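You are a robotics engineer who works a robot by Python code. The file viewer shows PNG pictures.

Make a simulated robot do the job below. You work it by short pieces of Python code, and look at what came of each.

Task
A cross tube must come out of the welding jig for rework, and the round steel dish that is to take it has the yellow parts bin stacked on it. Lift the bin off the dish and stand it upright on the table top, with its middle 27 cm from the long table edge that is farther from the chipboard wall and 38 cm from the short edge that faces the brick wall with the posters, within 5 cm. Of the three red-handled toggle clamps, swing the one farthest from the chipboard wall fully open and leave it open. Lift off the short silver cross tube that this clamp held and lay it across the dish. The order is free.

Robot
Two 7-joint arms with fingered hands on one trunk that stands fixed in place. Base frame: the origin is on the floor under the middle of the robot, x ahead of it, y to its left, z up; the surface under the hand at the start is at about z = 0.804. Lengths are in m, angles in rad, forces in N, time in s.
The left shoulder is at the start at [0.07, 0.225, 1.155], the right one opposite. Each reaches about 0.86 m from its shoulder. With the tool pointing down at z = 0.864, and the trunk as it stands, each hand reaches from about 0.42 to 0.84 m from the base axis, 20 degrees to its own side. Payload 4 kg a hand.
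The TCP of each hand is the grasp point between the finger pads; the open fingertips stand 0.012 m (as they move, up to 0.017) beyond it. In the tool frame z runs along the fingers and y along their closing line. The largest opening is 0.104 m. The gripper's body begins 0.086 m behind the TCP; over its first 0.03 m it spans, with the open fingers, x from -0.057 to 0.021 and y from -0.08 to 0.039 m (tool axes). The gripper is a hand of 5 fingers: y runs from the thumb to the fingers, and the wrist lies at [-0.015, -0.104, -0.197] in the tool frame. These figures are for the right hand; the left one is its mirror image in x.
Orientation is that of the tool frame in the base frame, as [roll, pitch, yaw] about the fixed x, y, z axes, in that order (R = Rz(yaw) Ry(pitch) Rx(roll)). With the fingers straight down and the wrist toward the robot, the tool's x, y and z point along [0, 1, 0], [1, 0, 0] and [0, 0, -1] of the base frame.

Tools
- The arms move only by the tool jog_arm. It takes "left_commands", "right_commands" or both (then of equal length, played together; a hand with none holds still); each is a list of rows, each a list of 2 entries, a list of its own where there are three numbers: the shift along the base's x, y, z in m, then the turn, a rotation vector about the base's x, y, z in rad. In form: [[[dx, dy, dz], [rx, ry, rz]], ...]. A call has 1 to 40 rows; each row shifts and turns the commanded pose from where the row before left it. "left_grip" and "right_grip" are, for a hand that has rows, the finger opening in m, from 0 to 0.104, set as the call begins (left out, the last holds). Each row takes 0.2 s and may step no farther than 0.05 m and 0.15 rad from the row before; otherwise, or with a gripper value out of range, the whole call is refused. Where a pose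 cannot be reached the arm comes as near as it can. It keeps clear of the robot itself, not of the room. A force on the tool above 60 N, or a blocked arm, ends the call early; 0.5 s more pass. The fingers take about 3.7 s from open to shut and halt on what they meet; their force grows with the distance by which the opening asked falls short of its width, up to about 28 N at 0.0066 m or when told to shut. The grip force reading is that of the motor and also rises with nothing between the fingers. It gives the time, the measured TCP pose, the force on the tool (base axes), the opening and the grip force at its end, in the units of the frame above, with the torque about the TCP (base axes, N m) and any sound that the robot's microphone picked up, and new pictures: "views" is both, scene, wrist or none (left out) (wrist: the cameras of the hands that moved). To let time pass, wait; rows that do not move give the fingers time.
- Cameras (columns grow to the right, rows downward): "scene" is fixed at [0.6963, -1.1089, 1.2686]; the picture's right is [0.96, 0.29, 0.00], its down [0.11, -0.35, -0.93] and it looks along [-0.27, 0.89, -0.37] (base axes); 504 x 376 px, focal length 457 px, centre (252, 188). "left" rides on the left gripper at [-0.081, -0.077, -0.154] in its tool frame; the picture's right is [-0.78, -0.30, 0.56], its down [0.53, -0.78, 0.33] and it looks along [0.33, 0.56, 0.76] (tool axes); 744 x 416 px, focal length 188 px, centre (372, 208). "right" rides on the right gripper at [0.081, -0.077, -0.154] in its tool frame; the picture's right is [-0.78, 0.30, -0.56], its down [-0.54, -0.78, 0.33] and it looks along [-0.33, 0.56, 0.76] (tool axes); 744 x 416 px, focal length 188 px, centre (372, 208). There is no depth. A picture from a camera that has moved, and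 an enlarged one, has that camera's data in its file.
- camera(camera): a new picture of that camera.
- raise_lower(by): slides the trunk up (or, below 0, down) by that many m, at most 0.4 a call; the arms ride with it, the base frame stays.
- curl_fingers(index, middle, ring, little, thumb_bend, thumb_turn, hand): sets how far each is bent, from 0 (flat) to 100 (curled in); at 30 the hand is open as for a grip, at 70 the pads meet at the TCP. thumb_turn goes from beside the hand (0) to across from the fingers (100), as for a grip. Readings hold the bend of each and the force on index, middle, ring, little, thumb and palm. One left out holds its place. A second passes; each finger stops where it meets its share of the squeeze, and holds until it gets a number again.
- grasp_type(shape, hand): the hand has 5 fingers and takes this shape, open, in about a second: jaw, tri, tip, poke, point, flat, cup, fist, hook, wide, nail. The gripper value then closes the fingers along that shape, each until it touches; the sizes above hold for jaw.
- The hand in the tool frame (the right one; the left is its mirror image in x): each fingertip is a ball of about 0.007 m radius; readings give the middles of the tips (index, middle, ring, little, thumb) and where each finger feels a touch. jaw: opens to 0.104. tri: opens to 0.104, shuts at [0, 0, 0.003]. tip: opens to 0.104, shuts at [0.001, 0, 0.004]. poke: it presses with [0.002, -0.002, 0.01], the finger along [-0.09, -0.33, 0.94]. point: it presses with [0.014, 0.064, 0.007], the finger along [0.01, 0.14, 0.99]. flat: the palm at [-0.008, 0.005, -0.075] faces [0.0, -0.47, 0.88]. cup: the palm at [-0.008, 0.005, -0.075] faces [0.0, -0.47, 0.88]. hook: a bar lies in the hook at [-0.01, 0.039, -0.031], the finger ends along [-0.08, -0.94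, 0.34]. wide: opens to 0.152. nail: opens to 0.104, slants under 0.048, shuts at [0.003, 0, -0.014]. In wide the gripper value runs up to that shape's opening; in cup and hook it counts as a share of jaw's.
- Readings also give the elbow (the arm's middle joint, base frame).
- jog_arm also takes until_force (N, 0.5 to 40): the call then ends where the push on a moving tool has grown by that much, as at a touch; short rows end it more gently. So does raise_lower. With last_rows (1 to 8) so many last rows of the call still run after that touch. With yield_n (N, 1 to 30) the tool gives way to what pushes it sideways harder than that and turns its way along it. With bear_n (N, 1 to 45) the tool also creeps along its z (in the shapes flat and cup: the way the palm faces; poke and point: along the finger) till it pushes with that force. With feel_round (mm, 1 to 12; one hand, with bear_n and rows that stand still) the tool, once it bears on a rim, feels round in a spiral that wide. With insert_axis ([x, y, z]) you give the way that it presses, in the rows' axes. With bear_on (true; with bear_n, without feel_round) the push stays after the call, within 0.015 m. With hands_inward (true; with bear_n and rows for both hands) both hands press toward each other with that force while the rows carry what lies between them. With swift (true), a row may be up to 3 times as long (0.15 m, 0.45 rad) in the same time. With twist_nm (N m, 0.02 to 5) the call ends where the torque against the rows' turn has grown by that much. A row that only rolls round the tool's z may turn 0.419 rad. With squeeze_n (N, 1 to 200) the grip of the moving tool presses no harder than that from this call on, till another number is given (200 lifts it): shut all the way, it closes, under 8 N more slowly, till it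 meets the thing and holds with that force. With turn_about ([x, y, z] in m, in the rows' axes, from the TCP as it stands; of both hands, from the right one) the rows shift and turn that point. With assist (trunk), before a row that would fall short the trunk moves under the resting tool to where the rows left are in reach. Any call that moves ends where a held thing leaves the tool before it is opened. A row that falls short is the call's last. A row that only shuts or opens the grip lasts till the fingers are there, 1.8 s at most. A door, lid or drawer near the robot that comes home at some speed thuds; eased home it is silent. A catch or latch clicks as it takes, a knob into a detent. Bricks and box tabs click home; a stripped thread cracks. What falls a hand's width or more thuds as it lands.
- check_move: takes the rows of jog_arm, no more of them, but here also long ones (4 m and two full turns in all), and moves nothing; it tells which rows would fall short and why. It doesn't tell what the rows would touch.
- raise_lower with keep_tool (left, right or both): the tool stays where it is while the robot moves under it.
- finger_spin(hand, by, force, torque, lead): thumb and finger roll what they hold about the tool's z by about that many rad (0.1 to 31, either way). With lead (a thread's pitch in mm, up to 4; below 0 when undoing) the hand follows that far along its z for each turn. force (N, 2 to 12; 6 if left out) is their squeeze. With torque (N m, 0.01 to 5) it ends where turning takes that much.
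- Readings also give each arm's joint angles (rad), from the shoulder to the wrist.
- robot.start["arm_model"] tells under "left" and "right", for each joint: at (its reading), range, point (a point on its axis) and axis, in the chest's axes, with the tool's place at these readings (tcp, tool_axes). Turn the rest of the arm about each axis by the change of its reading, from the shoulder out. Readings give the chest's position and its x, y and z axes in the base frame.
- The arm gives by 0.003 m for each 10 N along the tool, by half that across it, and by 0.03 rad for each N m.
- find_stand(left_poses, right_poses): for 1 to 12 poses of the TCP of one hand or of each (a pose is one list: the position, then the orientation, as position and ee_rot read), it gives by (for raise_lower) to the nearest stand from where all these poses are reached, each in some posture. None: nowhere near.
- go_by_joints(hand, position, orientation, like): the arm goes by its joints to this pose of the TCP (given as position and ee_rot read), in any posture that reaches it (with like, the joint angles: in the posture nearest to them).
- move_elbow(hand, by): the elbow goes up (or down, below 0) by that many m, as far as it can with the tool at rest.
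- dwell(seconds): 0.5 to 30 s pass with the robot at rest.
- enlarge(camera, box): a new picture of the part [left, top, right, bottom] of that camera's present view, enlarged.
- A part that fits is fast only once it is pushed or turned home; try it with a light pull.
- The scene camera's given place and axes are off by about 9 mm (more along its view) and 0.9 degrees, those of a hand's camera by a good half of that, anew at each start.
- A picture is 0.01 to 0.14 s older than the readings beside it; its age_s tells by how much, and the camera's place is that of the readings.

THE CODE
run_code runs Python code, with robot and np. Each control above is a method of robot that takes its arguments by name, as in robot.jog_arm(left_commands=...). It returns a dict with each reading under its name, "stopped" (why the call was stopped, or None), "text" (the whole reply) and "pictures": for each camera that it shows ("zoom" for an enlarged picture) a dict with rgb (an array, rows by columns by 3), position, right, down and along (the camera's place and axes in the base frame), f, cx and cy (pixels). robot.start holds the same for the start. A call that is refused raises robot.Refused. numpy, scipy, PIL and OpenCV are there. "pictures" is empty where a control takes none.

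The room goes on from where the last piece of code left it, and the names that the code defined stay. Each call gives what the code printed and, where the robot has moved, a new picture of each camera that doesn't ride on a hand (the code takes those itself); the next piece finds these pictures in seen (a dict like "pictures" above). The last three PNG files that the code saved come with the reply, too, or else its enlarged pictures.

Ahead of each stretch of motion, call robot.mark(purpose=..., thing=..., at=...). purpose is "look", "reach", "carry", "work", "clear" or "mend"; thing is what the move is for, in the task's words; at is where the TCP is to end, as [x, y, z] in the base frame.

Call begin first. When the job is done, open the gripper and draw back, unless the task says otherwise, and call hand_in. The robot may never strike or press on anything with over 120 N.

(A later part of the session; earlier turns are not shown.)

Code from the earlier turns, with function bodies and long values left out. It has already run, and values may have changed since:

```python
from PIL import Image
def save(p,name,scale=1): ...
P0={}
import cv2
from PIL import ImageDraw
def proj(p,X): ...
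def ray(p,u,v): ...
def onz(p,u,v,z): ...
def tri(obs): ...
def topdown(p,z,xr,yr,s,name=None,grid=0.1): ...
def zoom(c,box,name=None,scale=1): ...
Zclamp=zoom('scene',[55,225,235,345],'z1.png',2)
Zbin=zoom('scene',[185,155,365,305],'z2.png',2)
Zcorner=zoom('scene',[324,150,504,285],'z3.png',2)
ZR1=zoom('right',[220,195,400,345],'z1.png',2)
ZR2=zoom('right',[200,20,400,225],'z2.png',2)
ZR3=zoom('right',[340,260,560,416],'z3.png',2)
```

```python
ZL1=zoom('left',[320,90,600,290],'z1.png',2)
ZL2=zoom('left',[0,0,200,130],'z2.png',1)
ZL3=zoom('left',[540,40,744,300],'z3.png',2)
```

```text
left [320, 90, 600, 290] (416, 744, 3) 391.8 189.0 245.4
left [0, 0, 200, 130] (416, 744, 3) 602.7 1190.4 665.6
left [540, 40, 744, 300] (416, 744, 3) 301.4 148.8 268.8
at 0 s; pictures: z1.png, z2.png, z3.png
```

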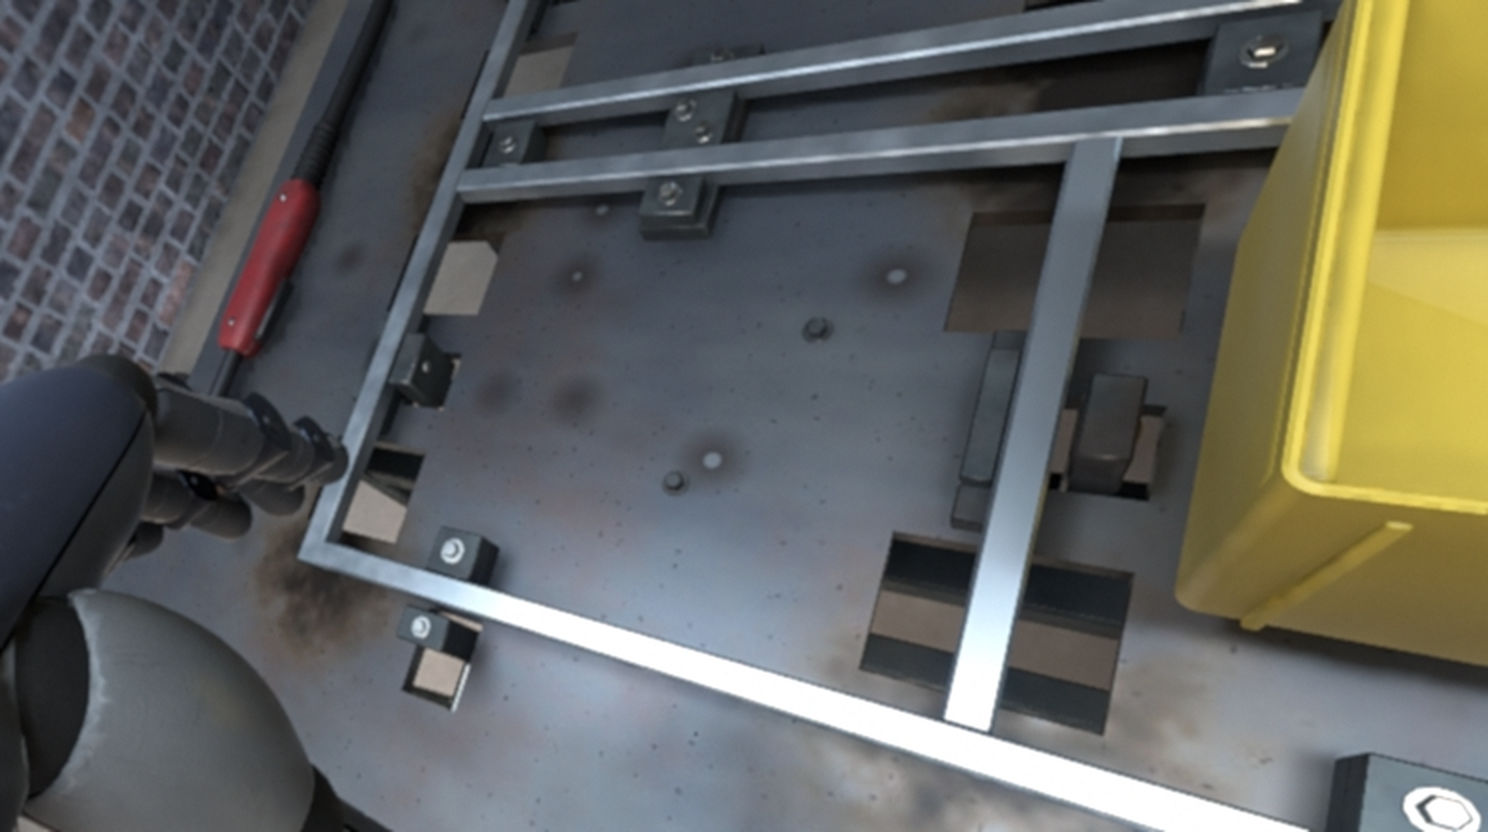

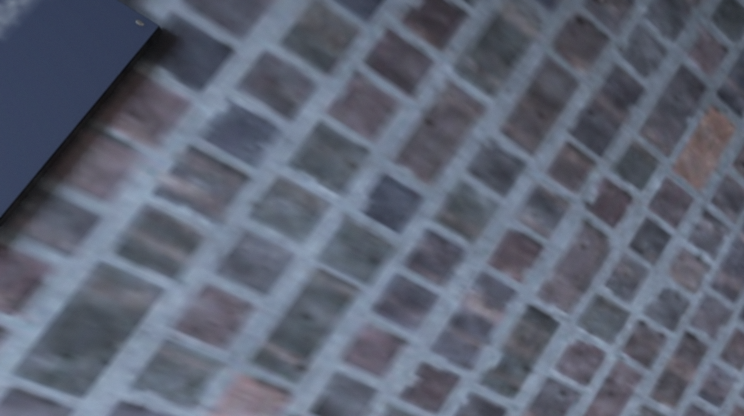

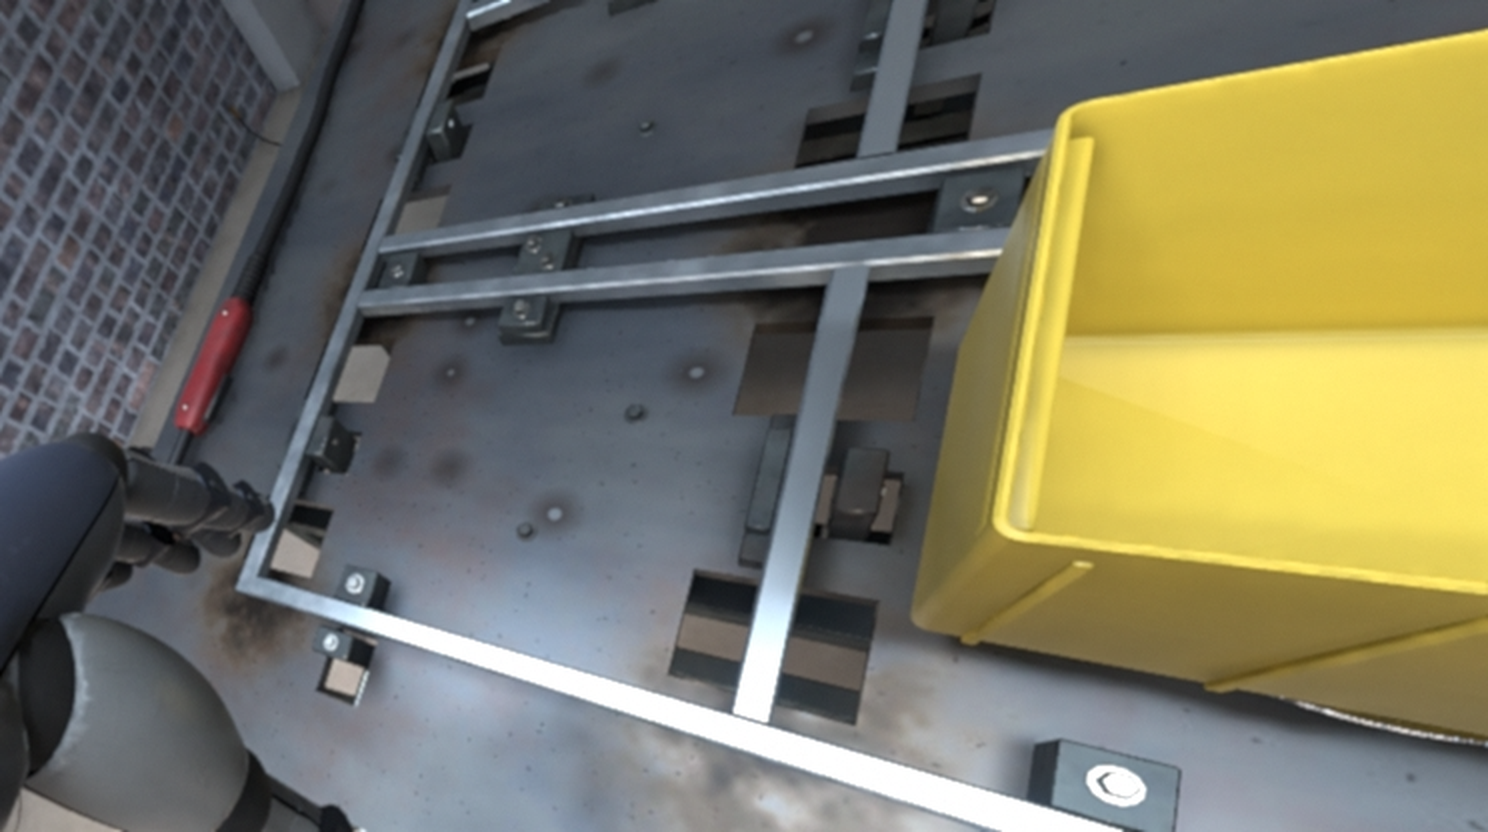

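```python
from scipy.optimize import least_squares
from scipy.spatial.transform import Rotation as Rot
np.set_printoptions(precision=4,suppress=True)
for p in (Zclamp,Zbin,Zcorner,P0['scene']): p['cam']='scene'
for p in (ZR1,ZR2,ZR3,P0['right']): p['cam']='right'
for p in (ZL1,ZL3,P0['left']): p['cam']='left'
def O(*a): return [(a[i],a[i+1]/2,a[i+2]/2) for i in range(0,len(a),3)]
F={
'boltA':O(Zclamp,305,249,ZR1,468,733),
'tubeN-':O(Zclamp,569,168,ZR1,324,415),
'tubeN+':O(Zclamp,606,161,ZR1,314,369),
'tubeF-':O(Zclamp,853,577,ZR1,1050,188),
'tubeF+':O(Zclamp,899,563,ZR1,1038,158),
'T_h1a':O(Zclamp,491,282,ZR1,405,515),
'T_h1b':O(Zclamp,710,230,ZR1,344,262),
'T_h2b':O(Zclamp,896,471,ZR1,828,146),
'plate':O(Zclamp,424,515,ZR1,840,512),
'spindle':O(Zclamp,738,305,ZR1,855,225),
'htip':O(Zclamp,78,437,ZR1,1052,770),
'T_spot':O(Zclamp,804,354,ZR1,646,190),
'bin+-':O(Zbin,645,66,ZR2,468,70,ZL3,1000,535),
'bin++':O(Zbin,872,181,ZR2,850,190,ZL3,1066,108),
'bin-+':O(Zbin,292,303,ZR2,1018,641),
'bin--':O(Zbin,120,157,ZR2,641,677),
'boltC':O(ZR2,394,472,ZL3,1119,785),
'tube1+':O(ZR2,297,244,ZL3,733,714),
'tube1-':O(ZR2,303,273,ZL3,769,722),
'boltD':O(Zcorner,667,506,ZL1,668,190,ZR2,734,123),
'boltE1':O(Zcorner,751,566,ZL1,702,130,ZR2,796,156),
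'boltE2':O(Zcorner,821,577,ZL1,684,107,ZR2,812,146),
'tb1':O(Zcorner,272,427,ZL1,674,480),
'tb2':O(Zcorner,348,545,ZL1,817,327),
'T_s1':O(Zcorner,274,461,ZL1,712,460),
'T_s2':O(Zcorner,353,615,ZL1,897,276),
'fcorner':O(Zcorner,465,212,ZL1,299,556),
'boltF':O(Zcorner,343,272,ZL1,451,548),
'boltG':O(Zcorner,273,233,ZL1,420,626),
}
CAL={c:np.zeros(6) for c in ('scene','left','right')}
def fix(p,cal=None):
    c=(cal or CAL)[p['cam']]
    A=np.stack([p['right'],p['down'],p['along']],1)
    B=A@Rot.from_rotvec(c[3:]).as_matrix()
    q=dict(p); q['position']=p['position']+A@c[:3]; q['right'],q['down'],q['along']=B.T
    return q
def BA(F,extra=None):
    names=list(F); X0=np.array([tri(F[n])[0] for n in names]); cs=list(CAL)
    def res(x):
        cal={c:x[6*i:6*i+6] for i,c in enumerate(cs)}; X=x[18:].reshape(-1,3); r=[]
        cache={}
        for n,Xi in zip(names,X):
            for p,u,v in F[n]:
                if id(p) not in cache: cache[id(p)]=fix(p,cal)
                r+=list((proj(cache[id(p)],Xi)[0]-[u,v])/1.0)
        zt=np.array([Xi[2] for n,Xi in zip(names,X) if n.startswith('T_')])
        r+=list((zt-zt.mean())/0.0007); r.append((zt.mean()-0.804)/0.02)
        for c in cs:
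            k=1 if c=='scene' else .55
            r+=list(cal[c][:3]/(0.006*k))+list(cal[c][3:]/(0.0095*k))
        if extra: r+=extra(dict(zip(names,X)),cal)
        return np.array(r)
    s=least_squares(res,np.r_[np.zeros(18),X0.ravel()],loss='soft_l1',f_scale=2)
    for i,c in enumerate(cs): CAL[c]=s.x[6*i:6*i+6]
    return dict(zip(names,s.x[18:].reshape(-1,3)))
PT=BA(F)
print(CAL)
for n in F: print(n,PT[n],[np.round(proj(fix(p),PT[n])[0]-[u,v],1) for p,u,v in F[n]])
```

```text
{'scene': array([ 0.0061,  0.0016,  0.002 ,  0.0145, -0.0017, -0.0111]), 'left': array([ 0.0015, -0.0036,  0.0016,  0.0011,  0.0044, -0.0055]), 'right': array([-0.0017,  0.0022, -0.0052, -0.0019,  0.    ,  0.003 ])}
boltA [ 0.2401 -0.4765  0.8371] [array([0., 0.]), array([0., 0.])]
tubeN- [ 0.2956 -0.4004  0.8373] [array([-0.4,  0.1]), array([-0. , -0.3])]
tubeN+ [ 0.305  -0.3913  0.8369] [array([-0.6,  0.1]), array([-0.1, -0.5])]
tubeF- [ 0.476  -0.5804  0.8365] [array([ 0.2, -0.1]), array([0. , 0.3])]
tubeF+ [ 0.4853 -0.5705  0.8361] [array([ 0.3, -0.1]), array([0. , 0.6])]
T_h1a [ 0.2816 -0.4336  0.8079] [array([-0.1,  0.1]), array([-0. , -0.1])]
T_h1b [ 0.3375 -0.3777  0.8078] [array([-0.1, -0.1]), array([ 0. , -0.1])]
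T_h2b [ 0.4538 -0.4936  0.8078] [array([ 0.1, -0.1]), array([0.1, 0.1])]
plate [ 0.3313 -0.5594  0.8101] [array([ 0.1, -0. ]), array([0. , 0.1])]
spindle [ 0.4083 -0.5039  0.8631] [array([-0.5,  0.1]), array([-0. , -0.6])]
htip [ 0.2797 -0.6345  0.8746] [array([0.7, 0.2]), array([0.3, 0.7])]
T_spot [ 0.4018 -0.4424  0.808 ] [array([0.4, 0. ]), array([-0.1,  0.4])]
bin+- [ 0.5445 -0.2264  0.9731] [array([-1.2, -0.2]), array([-0.4,  0.4]), array([-0.4, -0.9])]
bin++ [ 0.6475 -0.3277  0.9734] [array([ 0.7, -1. ]), array([-0.1,  0.9]), array([0.2, 0.4])]
bin-+ [ 0.4857 -0.491   0.9723] [array([ 0.1, -0. ]), array([-0. ,  0.1])]
bin-- [ 0.3834 -0.3884  0.9718] [array([-0.4,  0.2]), array([ 0. , -0.3])]
boltC [ 0.4712 -0.2445  0.8377] [array([ 0.1, -0. ]), array([-0. ,  0.1])]
tube1+ [ 0.542  -0.1525  0.8384] [array([-0.2,  0.1]), array([ 0.1, -0.3])]
tube1- [ 0.5324 -0.1625  0.837 ] [array([ 0.6, -0.2]), array([-0.2,  0.8])]
boltD [ 0.8337 -0.2005  0.8403] [array([-0.1,  0.2]), array([-0.,  0.]), array([ 0.2, -0.3])]
boltE1 [ 0.8589 -0.2346  0.8374] [array([-0.4,  0.7]), array([-0.2, -0.8]), array([-0.5, -0.8])]
boltE2 [ 0.8812 -0.2361  0.8378] [array([-0.3,  0.4]), array([-0.2, -0.5]), array([-0.2, -0.4])]
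tb1 [ 0.6924 -0.1182  0.8136] [array([ 0.4, -0.2]), array([0.4, 0.4])]
tb2 [ 0.7251 -0.215   0.8138] [array([-0.,  0.]), array([-0. , -0.1])]
T_s1 [ 0.6945 -0.1389  0.808 ] [array([-0. ,  0.1]), array([-0.1,  0. ])]
T_s2 [ 0.7288 -0.2574  0.8079] [array([ 0.1, -0. ]), array([0.1, 0.1])]
fcorner [0.7669 0.0961 0.8398] [array([ 0.3, -0.2]), array([0.3, 0.3])]
boltF [0.7139 0.     0.8394] [array([ 0.2, -0.1]), array([0.2, 0.2])]
boltG [0.6815 0.0332 0.8418] [array([ 0.3, -0.1]), array([0.3, 0.3])]
at 0 s; pictures: none, as the robot has not moved
```

```python
U=np.array([1,1,0])/2**.5; V=np.array([1,-1,0])/2**.5; Zv=np.array([0,0,1.])
def T(X): X=np.asarray(X); return np.stack([X@U,X@V,X[...,2]],-1)
def B(u,v,z): return u*U+v*V+z*Zv
for n in PT: print(n,T(PT[n]))
ZT=0.8078
def tz(p,u,v,z=ZT,s=2): return T(onz(fix(p),u/s,v/s,z))
print('corner',tz(Zcorner,588,125))
print('near edge',tz(Zcorner,150,216),tz(Zcorner,400,163),tz(Zclamp,420,91),tz(Zclamp,810,12),tz(P0['left'],870,645),tz(P0['left'],1180,826),tz(P0['right'],107,0),tz(P0['right'],155,465))
print('short edge',tz(Zcorner,760,188),tz(Zcorner,915,243),tz(ZL1,195,362),tz(ZL1,348,5))
def tdT(p,z,ur,vr,s,name=None,grid=0.05):
    p=fix(p)
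    H=int((vr[1]-vr[0])*s);W=int((ur[1]-ur[0])*s)
    vv=vr[1]-(np.arange(H)+.5)/s; uu=ur[1]-(np.arange(W)+.5)/s
    vg,ug=np.meshgrid(vv,uu,indexing='ij')
    X=ug[...,None]*U+vg[...,None]*V+z*Zv
    uv,zz=proj(p,X); uv[zz<0.02]=-10
    im=cv2.remap(p['rgb'].astype(np.uint8),(uv[...,0]-.5).astype(np.float32),(uv[...,1]-.5).astype(np.float32),cv2.INTER_CUBIC)
    im=Image.fromarray(im);d=ImageDraw.Draw(im,'RGBA')
    for x in np.arange(np.ceil(vr[0]/grid)*grid,vr[1],grid):
        r=(vr[1]-x)*s; d.line([(0,r),(W,r)],fill=(0,255,0,60)); d.text((2,r),'v%.2f'%x,fill=(0,255,0,255))
    for y in np.arange(np.ceil(ur[0]/grid)*grid,ur[1],grid):
        c=(ur[1]-y)*s; d.line([(c,0),(c,H)],fill=(0,255,0,60)); d.text((c+2,2),'u%.2f'%y,fill=(0,255,0,255))
    if name: im.save(name)
    return im
tdT(ZL1,ZT,(0.15,0.85),(0.35,0.85),1800,'a.png')
tdT(ZR1,ZT,(-0.35,0.1),(0.42,0.82),2400,'b.png')
tdT(P0['right'],ZT,(-1.2,0.9),(0.3,1.7),650,'c.png',0.1)
```

```text
boltA [-0.1672  0.5067  0.8371]
tubeN- [-0.0741  0.4922  0.8373]
tubeN+ [-0.061   0.4923  0.8369]
tubeF- [-0.0739  0.747   0.8365]
tubeF+ [-0.0602  0.7465  0.8361]
T_h1a [-0.1075  0.5058  0.8079]
T_h1b [-0.0284  0.5057  0.8078]
T_h2b [-0.0282  0.6699  0.8078]
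plate [-0.1613  0.6298  0.8101]
spindle [-0.0676  0.645   0.8631]
htip [-0.2509  0.6464  0.8746]
T_spot [-0.0287  0.597   0.808 ]
bin+- [0.2249 0.5451 0.9731]
bin++ [0.2261 0.6896 0.9734]
bin-+ [-0.0038  0.6906  0.9723]
bin-- [-0.0035  0.5457  0.9718]
boltC [0.1604 0.5061 0.8377]
tube1+ [0.2754 0.4911 0.8384]
tube1- [0.2616 0.4914 0.837 ]
boltD [0.4478 0.7313 0.8403]
boltE1 [0.4414 0.7732 0.8374]
boltE2 [0.4562 0.79   0.8378]
tb1 [0.406  0.5732 0.8136]
tb2 [0.3607 0.6647 0.8138]
T_s1 [0.3929 0.5893 0.808 ]
T_s2 [0.3333 0.6973 0.8079]
fcorner [0.6103 0.4743 0.8398]
boltF [0.5048 0.5048 0.8394]
boltG [0.5054 0.4584 0.8418]
corner [0.8434 0.3437 0.8078]
near edge [0.5287 0.3463 0.8078] [0.7015 0.3436 0.8078] [-0.0927  0.3496  0.8078] [0.0725 0.35   0.8078] [0.3597 0.351  0.8078] [0.1677 0.3493 0.8078] [0.4173 0.3495 0.8078] [0.0309 0.3503 0.8078]
short edge [0.8439 0.4579 0.8078] [0.8464 0.5472 0.8078] [0.8409 0.6099 0.8078] [0.8384 0.9888 0.8078]
at 0 s; pictures: a.png, b.png, c.png
```

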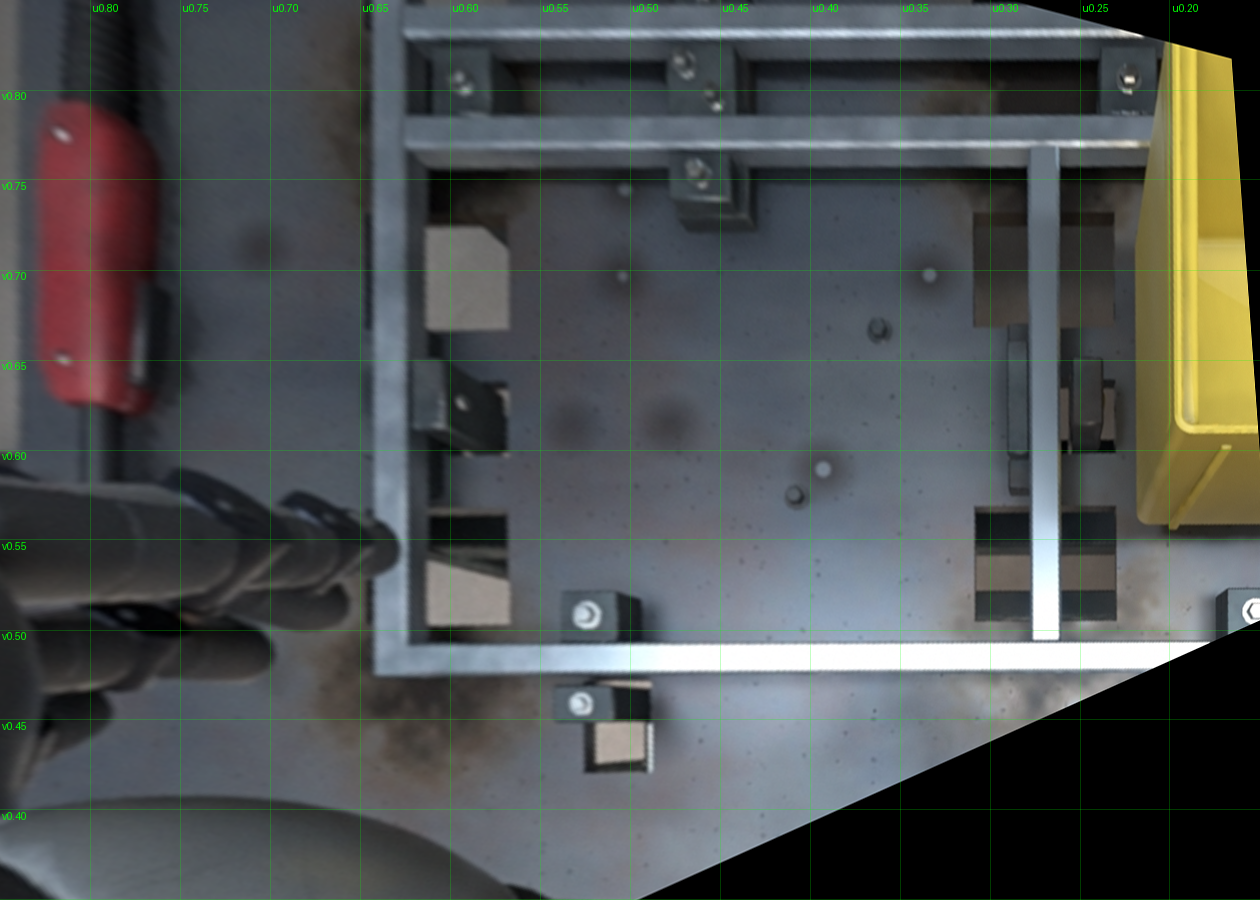

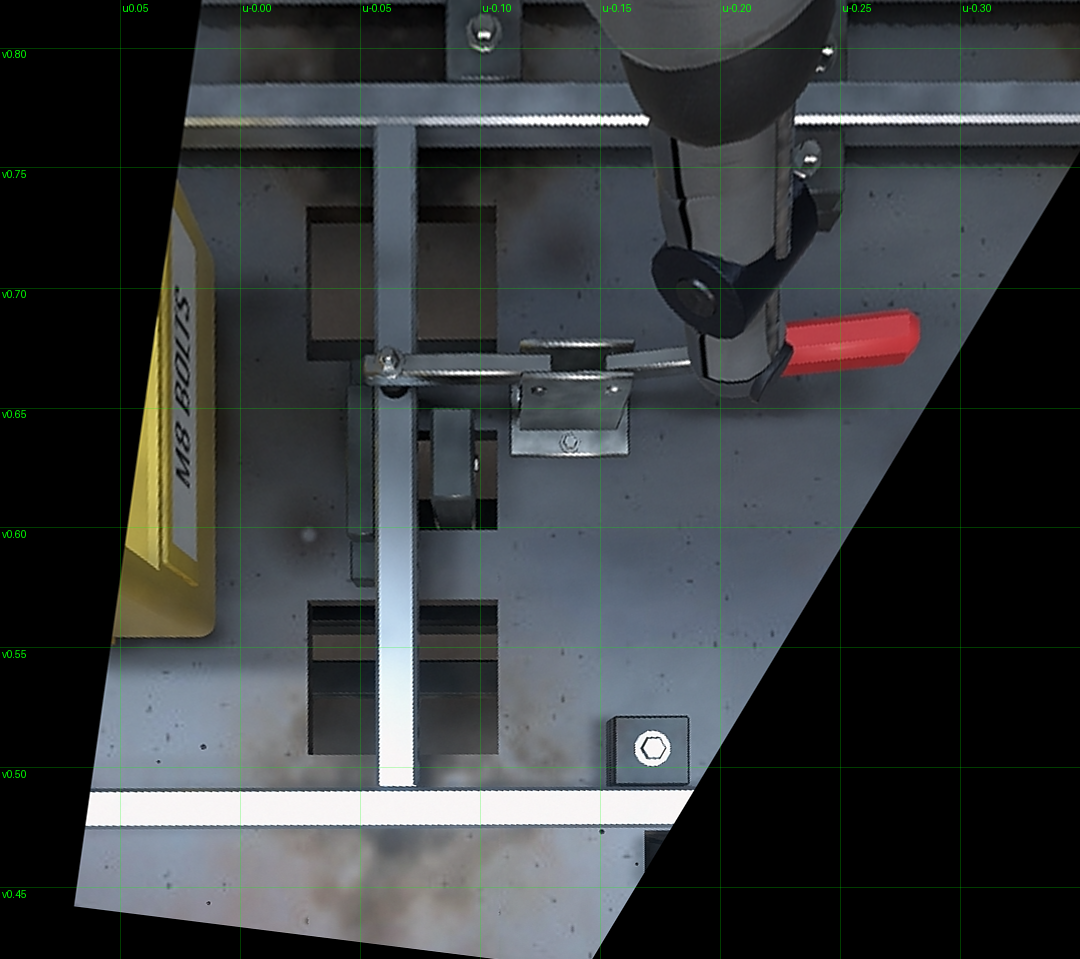

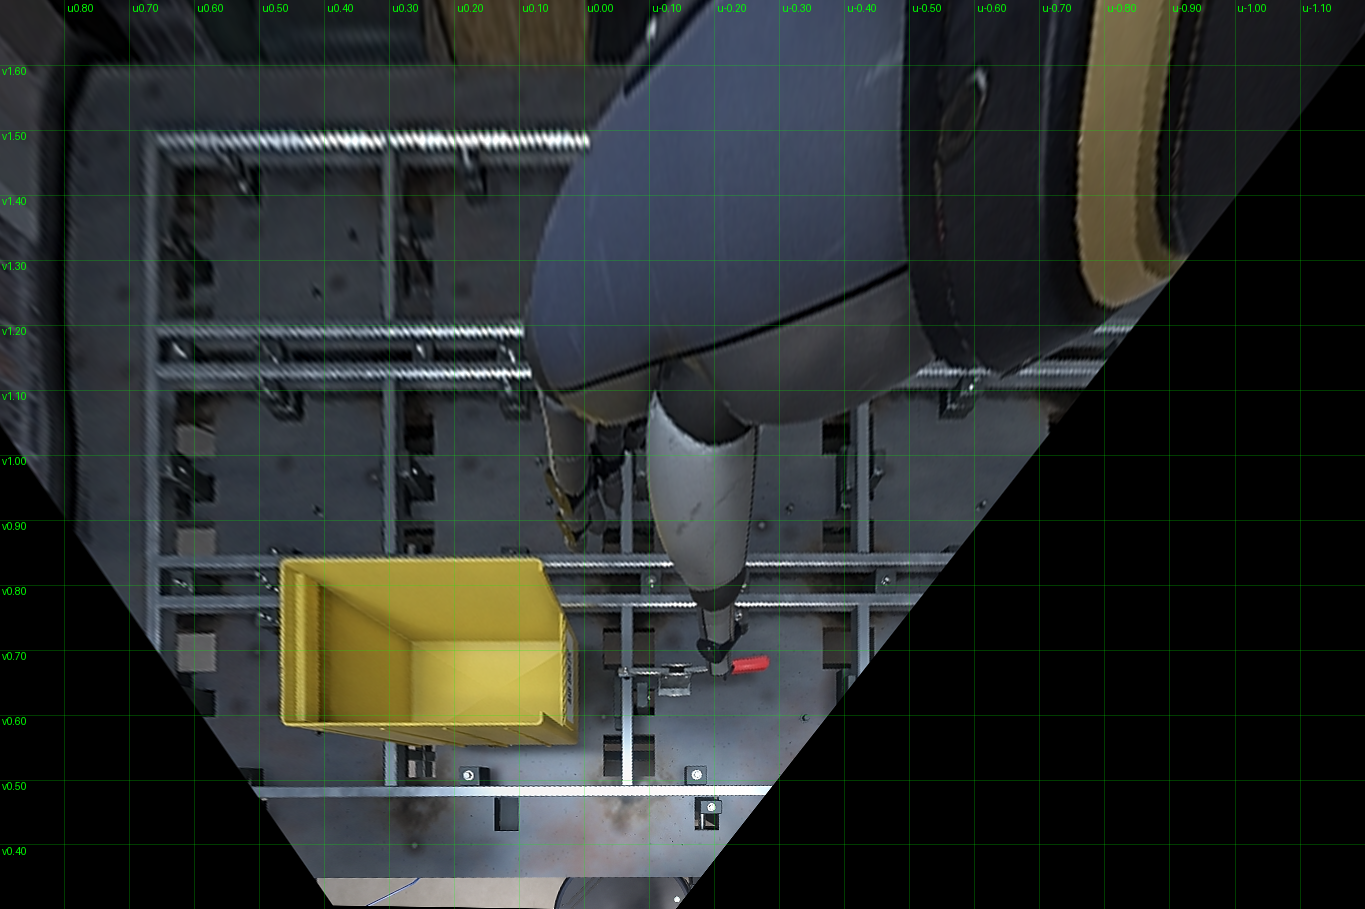

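```python
Zh=zoom('scene',[70,60,220,190],'z1.png',2); Zh['cam']='scene'
Zc2=zoom('scene',[120,250,210,325],'z2.png',2); Zc2['cam']='scene'
Zw=zoom('right',[400,0,744,190],'z3.png',2)
```

```text
scene [70, 60, 220, 190] (376, 504, 3) 1322.5 561.5 370.2
scene [120, 250, 210, 325] (376, 504, 3) 2292.3 688.2 -310.8
right [400, 0, 744, 190] (416, 744, 3) 407.4 -60.6 449.9
at 0 s; pictures: z1.png, z2.png, z3.png
```

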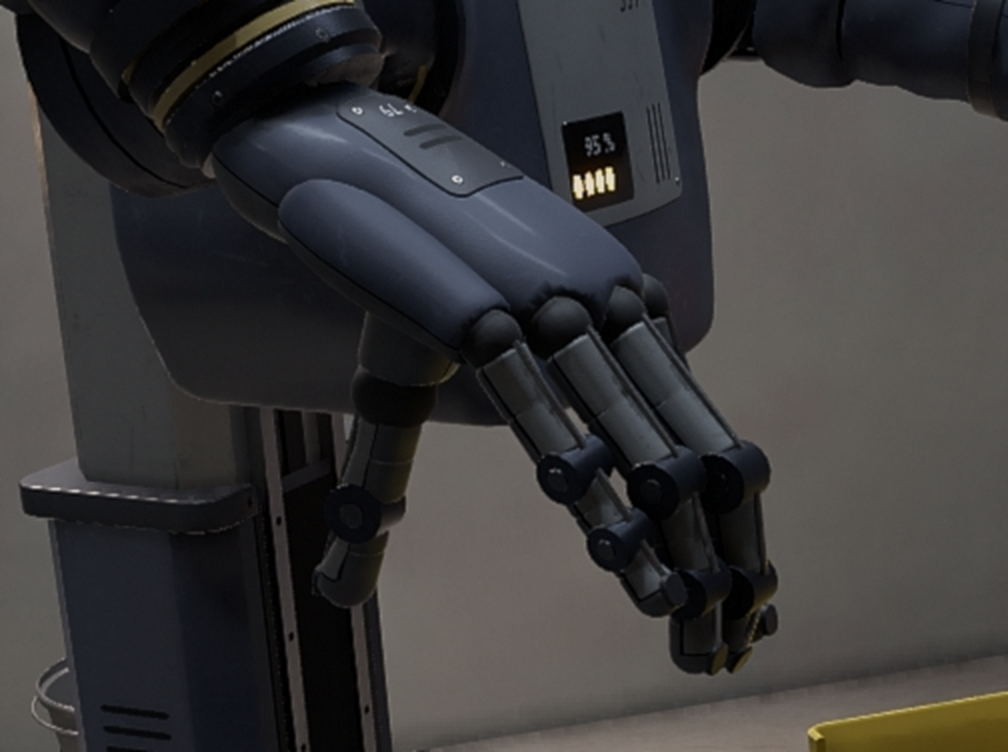

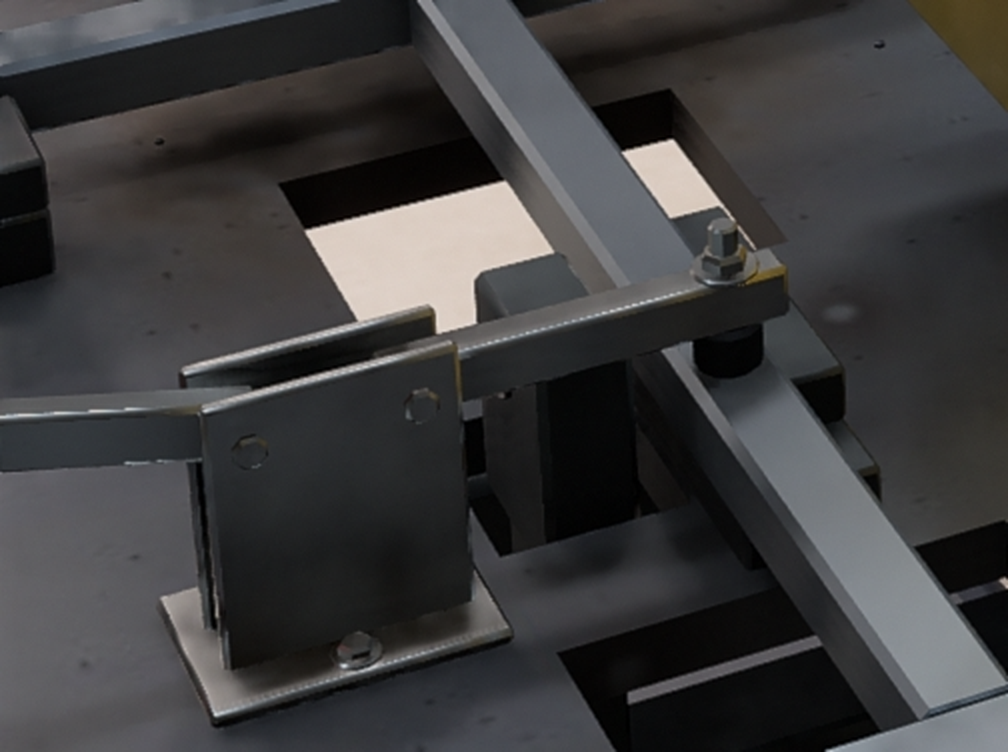

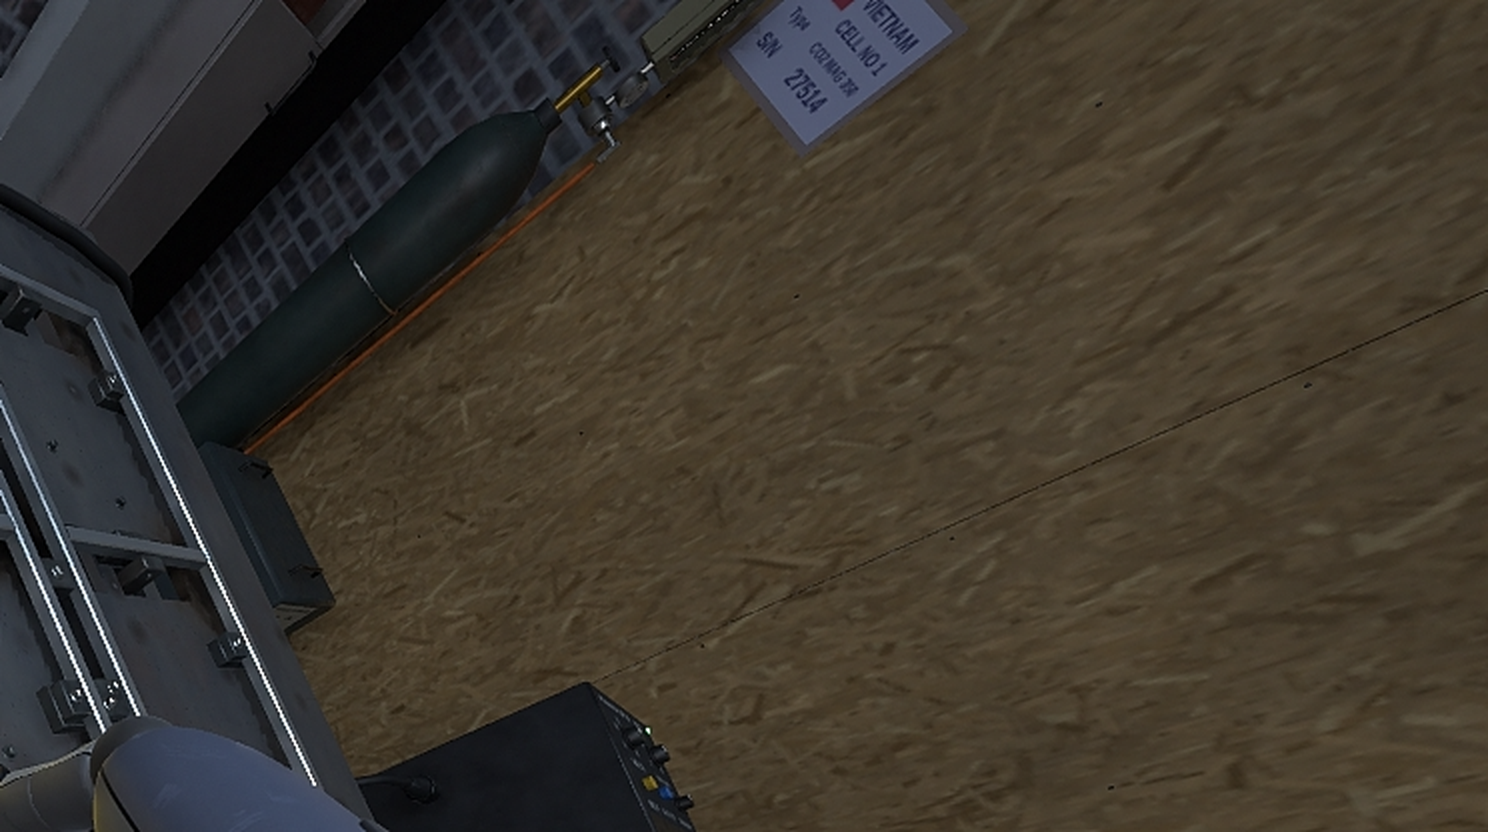

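```python
S=robot.start
def pose(r,h): return np.array(r[h+'_position']),Rot.from_euler('xyz',r[h+'_ee_rot']).as_matrix()
def onplane(p,u,v,n,d0,s=2):
    q=fix(p); d=ray(q,u/s,v/s); t=(d0-q['position']@n)/(d@n); return q['position']+t*d
pr,Rr=pose(S,'right')
for nm,u,v,x in [('rMCP',562,322,-.030),('rPIP',662,487,-.029),('rDIP',697,592,-.028),('rtip',693,652,-.028),('mMCP',622,310,-.012),('mPIP',735,478,-.011),('lMCP',492,338,-.047),('lPIP',572,472,-.045),('ltip',657,595,-.043),('tMCP',395,395,0.003),('tIP',365,510,0),('ttip',343,582,0)]:
    X=onplane(Zh,u,v,Rr[:,0],pr@Rr[:,0]+x); print(nm,Rr.T@(X-pr))
print('pivots',T(onplane(Zc2,250,451,V,0.6535)),T(onplane(Zc2,421,405,V,0.6535)),T(onplane(ZR1,899,465,V,0.638)),T(onplane(ZR1,873,386,V,0.638)))
for u,v in [(78,437),(317,424),(95,402),(95,471),(300,391),(300,458)]: print('handle',T(onplane(Zclamp,u,v,V,0.6457)))
print('bin bottom',T(onplane(Zbin,300,630,V,0.691)),T(onplane(Zbin,830,487,V,0.691)),T(onplane(ZR2,605,790,V,0.545)),T(onplane(ZL3,920,627,V,0.545)))
print('bin bottom (u)',T(onplane(ZR2,700,778,U,-0.005)),T(onplane(Zbin,200,530,U,-0.005)))
print('block -u',[T(tri([(fix(Zc2),a/2,b/2),(fix(ZR1),c/2,d/2)])[0]) for a,b,c,d in [(482,275,745,355),(562,253,730,313)]])
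print('block +u',[T(tri([(fix(Zc2),a/2,b/2),(fix(ZR1),c/2,d/2)])[0]) for a,b,c,d in [(720,207,660,232),(843,368,815,192)]])
print('tube bottom',T(onplane(Zc2,873,728,U,-0.0752)),T(onplane(Zc2,412,43,U,-0.0752)))
```

```text
rMCP [-0.03    0.0308 -0.0845]
rPIP [-0.029   0.0548 -0.0447]
rDIP [-0.028   0.0624 -0.0179]
rtip [-0.028   0.0604 -0.0018]
mMCP [-0.012   0.0378 -0.0844]
mPIP [-0.011   0.0662 -0.0433]
lMCP [-0.047   0.0211 -0.0834]
lPIP [-0.045   0.039  -0.0513]
ltip [-0.043   0.0589 -0.0213]
tMCP [ 0.003  -0.0386 -0.0534]
tIP [-0.     -0.0493 -0.0215]
ttip [ 0.     -0.0584 -0.0001]
pivots [-0.1499  0.6535  0.8494] [-0.1222  0.6535  0.8495] [-0.1493  0.638   0.8534] [-0.1218  0.638   0.8526]
handle [-0.2512  0.6457  0.8744]
handle [-0.1907  0.6457  0.8599]
handle [-0.2459  0.6457  0.8836]
handle [-0.2484  0.6457  0.8629]
handle [-0.1942  0.6457  0.8716]
handle [-0.1963  0.6457  0.8506]
bin bottom [-0.0018  0.691   0.854 ] [0.2175 0.691  0.8525] [-0.0095  0.545   0.8799] [0.2217 0.545  0.8613]
bin bottom (u) [-0.005   0.5866  0.8573] [-0.005   0.6164  0.8542]
block -u [array([-0.0971,  0.6042,  0.8391]), array([-0.0823,  0.6034,  0.839 ])]
block +u [array([-0.0486,  0.5908,  0.8323]), array([-0.0484,  0.6484,  0.8315])]
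tube bottom [-0.0752  0.7269  0.8203] [-0.0752  0.4878  0.8213]
at 0 s; pictures: none, as the robot has not moved
```

```python
from scipy.spatial.transform import Slerp
from scipy.ndimage import gaussian_filter1d
def RT(y,z):
    y=np.asarray(y,float);z=np.asarray(z,float);return np.stack([np.cross(y,z),y,z],1)
def path(p0,R0,wps,vs=0.04,ws=0.12,smooth=0.6,ramp=2.0):
    P=[np.array(p0)]+[np.array(w[0]) for w in wps]; Rs=[R0]+[w[1] for w in wps]
    L=[0]
    for i in range(1,len(P)):
        L.append(L[-1]+max(np.linalg.norm(P[i]-P[i-1])/vs,Rot.from_matrix(Rs[i]@Rs[i-1].T).magnitude()/ws,1e-3))
    L=np.array(L);N=600;s=np.linspace(0,L[-1],N)
    Q=np.stack([np.interp(s,L,np.array(P)[:,k]) for k in range(3)],1)
    if len(P)>2 and smooth:
        ext=np.vstack([2*Q[0]-Q[:0:-1],Q,2*Q[-1]-Q[-2::-1]])
        Q=gaussian_filter1d(ext,smooth/L[-1]*N,axis=0)[N-1:2*N-1]
    sl=Slerp(L,Rot.from_matrix(Rs))
    n=1
    while True:
        k=np.arange(n); w=np.minimum(1,np.minimum(k+.6,n-k-.4)/ramp)
        if w.sum()>=L[-1]: break
        n+=1
    t=np.clip(np.r_[0,np.cumsum(w)]/w.sum()*L[-1],0,L[-1])
    pp=np.stack([np.interp(t,s,Q[:,k]) for k in range(3)],1); pp[0]=P[0]; pp[-1]=P[-1]; rr=sl(t)
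    return [[(pp[i+1]-pp[i]).tolist(),(rr[i+1]*rr[i].inv()).as_rotvec().tolist()] for i in range(n)]
ST=dict(robot.start)
def rep(r,h):
    p,R=pose(r,h)
    print('t',r['time'],'stopped',r['stopped'],'uvz',T(p),'F',r[h+'_wrist_force'],'M',r[h+'_torque'],'w',r[h+'_width'],'g',r[h+'_grasp_force'],'ff',r[h+'_finger forces'])
    for k in r:
        if 'sound' in k or ('touch' in k and k.startswith(h)): print('  ',k,r[k])
def jog(h,rows,grip=None,**kw):
    global ST
    a={h+'_commands':rows}
    if grip is not None: a[h+'_grip']=grip
    r=robot.jog_arm(**a,**kw); ST=r; rep(r,h); return r
def go(h,wps,grip=None,vs=0.04,ws=0.12,smooth=0.6,**kw):
    return jog(h,path(*pose(ST,h),wps,vs,ws,smooth),grip,**kw)
def cam(c,name=None,scale=2):
    p=robot.camera(camera=c)['pictures'][c]; p['cam']=c
    if name: save(p,name,scale)
    return p
def zoom(c,box,name=None,scale=2):
    p=robot.enlarge(camera=c,box=box)['pictures']['zoom']; p['cam']=c
    if name: save(p,name,scale)
    return p
ZR=[[[0,0,0],[0,0,0]]]
a=np.radians(22)
Rbin=RT(np.cos(a)*V+np.sin(a)*Zv,np.sin(a)*V-np.cos(a)*Zv)
wps=[(B(0.118,0.545,1.02),Rbin),(B(0.118,0.545,0.921),Rbin),(B(0.118,0.545,0.97),Rbin),(B(0.452,0.547,0.97),Rbin),(B(0.452,0.547,0.872),Rbin)]
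rows=path(*pose(ST,'left'),wps)
print(len(rows),robot.check_move(left_commands=rows)['text'])
print([T(onplane(Zbin,u,v,V,0.692)) for u,v in [(403,318),(556,283),(701,253),(835,222)]])
```

```text
24 every row is in reach
left fingertips at the last pose, as now bent (base frame): [[0.741, -0.109, 0.892], [0.754, -0.098, 0.891], [0.766, -0.085, 0.895], [0.769, -0.068, 0.911], [0.668, -0.028, 0.848]]
[array([0.0349, 0.692 , 0.9598]), array([0.0924, 0.692 , 0.9606]), array([0.1508, 0.692 , 0.9602]), array([0.2083, 0.692 , 0.9611])]
at 0 s; pictures: scene
```

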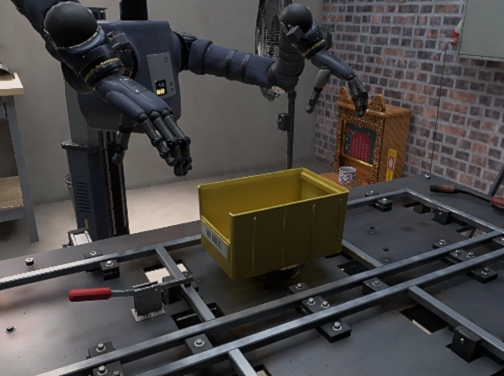

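```python
robot.mark(purpose='reach',thing='yellow parts bin',at=B(0.119,0.545,0.920).tolist())
r=go('left',[(B(0.119,0.545,1.015),Rbin)],grip=0.055)
L1=cam('left','a.png')
print(r['text'])
```

```text
t 2.6 stopped None uvz [0.1206 0.5455 1.0168] F [-0.2, 0.0, 0.2] M [0.0, 0.0, 0.0] w 0.0538 g 0.0 ff [0.0, 0.1, 0.0, 0.1, 0.0, 0.0]
time: 2.6
left_position: [0.471, -0.3004, 1.0168]
left_ee_rot: [2.757, 0.004, 0.785]
left_wrist_force: [-0.2, 0.0, 0.2]
left_torque: [0.0, 0.0, 0.0]
left_width: 0.0538
left_grasp_force: 0.0
left_shape: jaw
left_bend: [49.0, 49.0, 49.0, 49.0, 50.0, 100.0]
left_finger forces: [0.0, 0.1, 0.0, 0.1, 0.0, 0.0]
left_fingertips: [[-0.0061, 0.0347, 0.0039], [0.011, 0.0346, 0.0031], [0.0266, 0.0348, -0.0001], [0.0417, 0.0371, -0.0121], [-0.0007, -0.0354, 0.003]]
left_joint angles: [1.538, -0.195, -1.524, 1.532, 0.628, -1.07, 1.168]
left_elbow: [0.388, 0.1417, 1.1463]
right_position: [0.3542, -0.5029, 1.0459]
right_ee_rot: [3.141, -0.002, 1.573]
right_wrist_force: [0.4, -0.1, -0.2]
right_torque: [0.0, -0.03, -0.02]
right_width: 0.1039
right_grasp_force: 0.1
right_shape: jaw
right_bend: [30.0, 30.0, 30.0, 30.0, 30.0, 97.0]
right_finger forces: [0.0, 0.0, 0.0, 0.0, 0.0, 0.0]
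right_fingertips: [[0.0058, 0.0576, 0.0032], [-0.0109, 0.0593, 0.004], [-0.0278, 0.0587, 0.0004], [-0.0426, 0.0572, -0.0196], [0.0008, -0.0586, 0.0018]]
right_joint angles: [0.278, 2.559, -0.85, 2.098, -0.187, 0.377, 2.328]
right_elbow: [0.0072, -0.4217, 1.4164]
left joints allow a turn about the tool's z of: [0.698, -0.524]
trunk travel left (down, up): [-0.65, 0.29]
chest position: [-0.0002, 0.0006, 1.1545]
chest axes: [[1.0, 0.0, -0.0002], [0.0, 1.0, 0.0002], [0.0002, -0.0002, 1.0]]
at 3 s; pictures: scene, a.png
```

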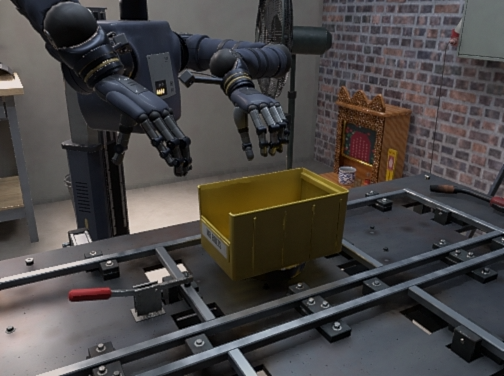

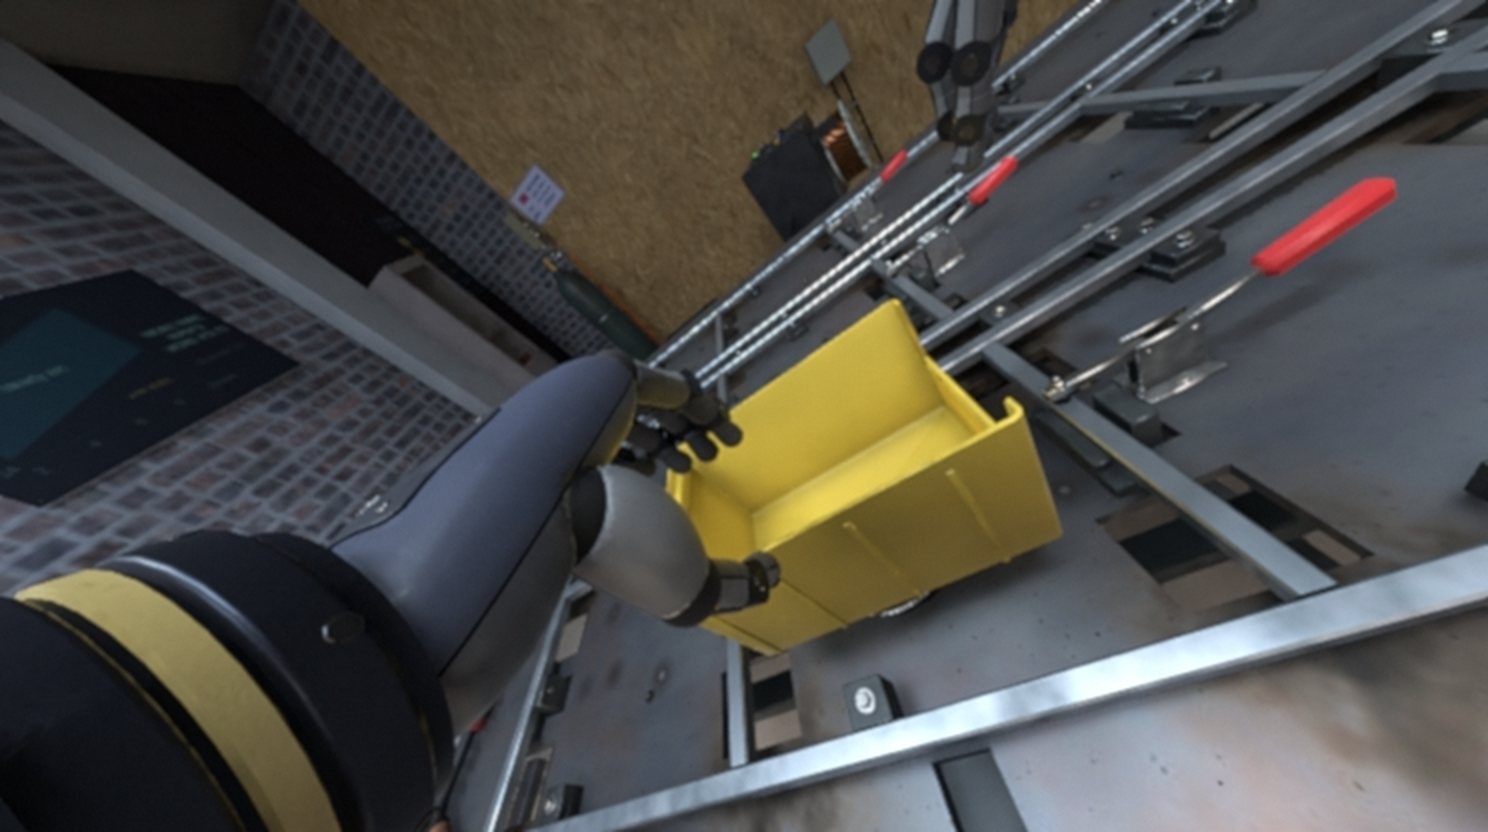

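```python
def overlay(p,pts,name,s=2):
    im=Image.fromarray(p['rgb'].astype(np.uint8)); im=im.resize((im.width*s,im.height*s),Image.LANCZOS); d=ImageDraw.Draw(im)
    for n,X in pts.items():
        uv,z=proj(fix(p),X)
        if z>0:
            u,v=uv*s; d.ellipse([u-2,v-2,u+2,v+2],fill=(255,0,255)); d.text((u+5,v),n,fill=(0,255,0))
    im.save(name)
L1a=zoom('left',[430,70,720,320],'a.png')
overlay(L1a,PT,'b.png')
S1=zoom('scene',[215,100,315,175],'c.png')
pl,Rl=pose(ST,'left')
overlay(S1,{str(i):pl+Rl@np.array(t) for i,t in enumerate(ST['left_fingertips'])},'c.png')
```

```text
at 3 s; pictures: a.png, b.png, c.png
```

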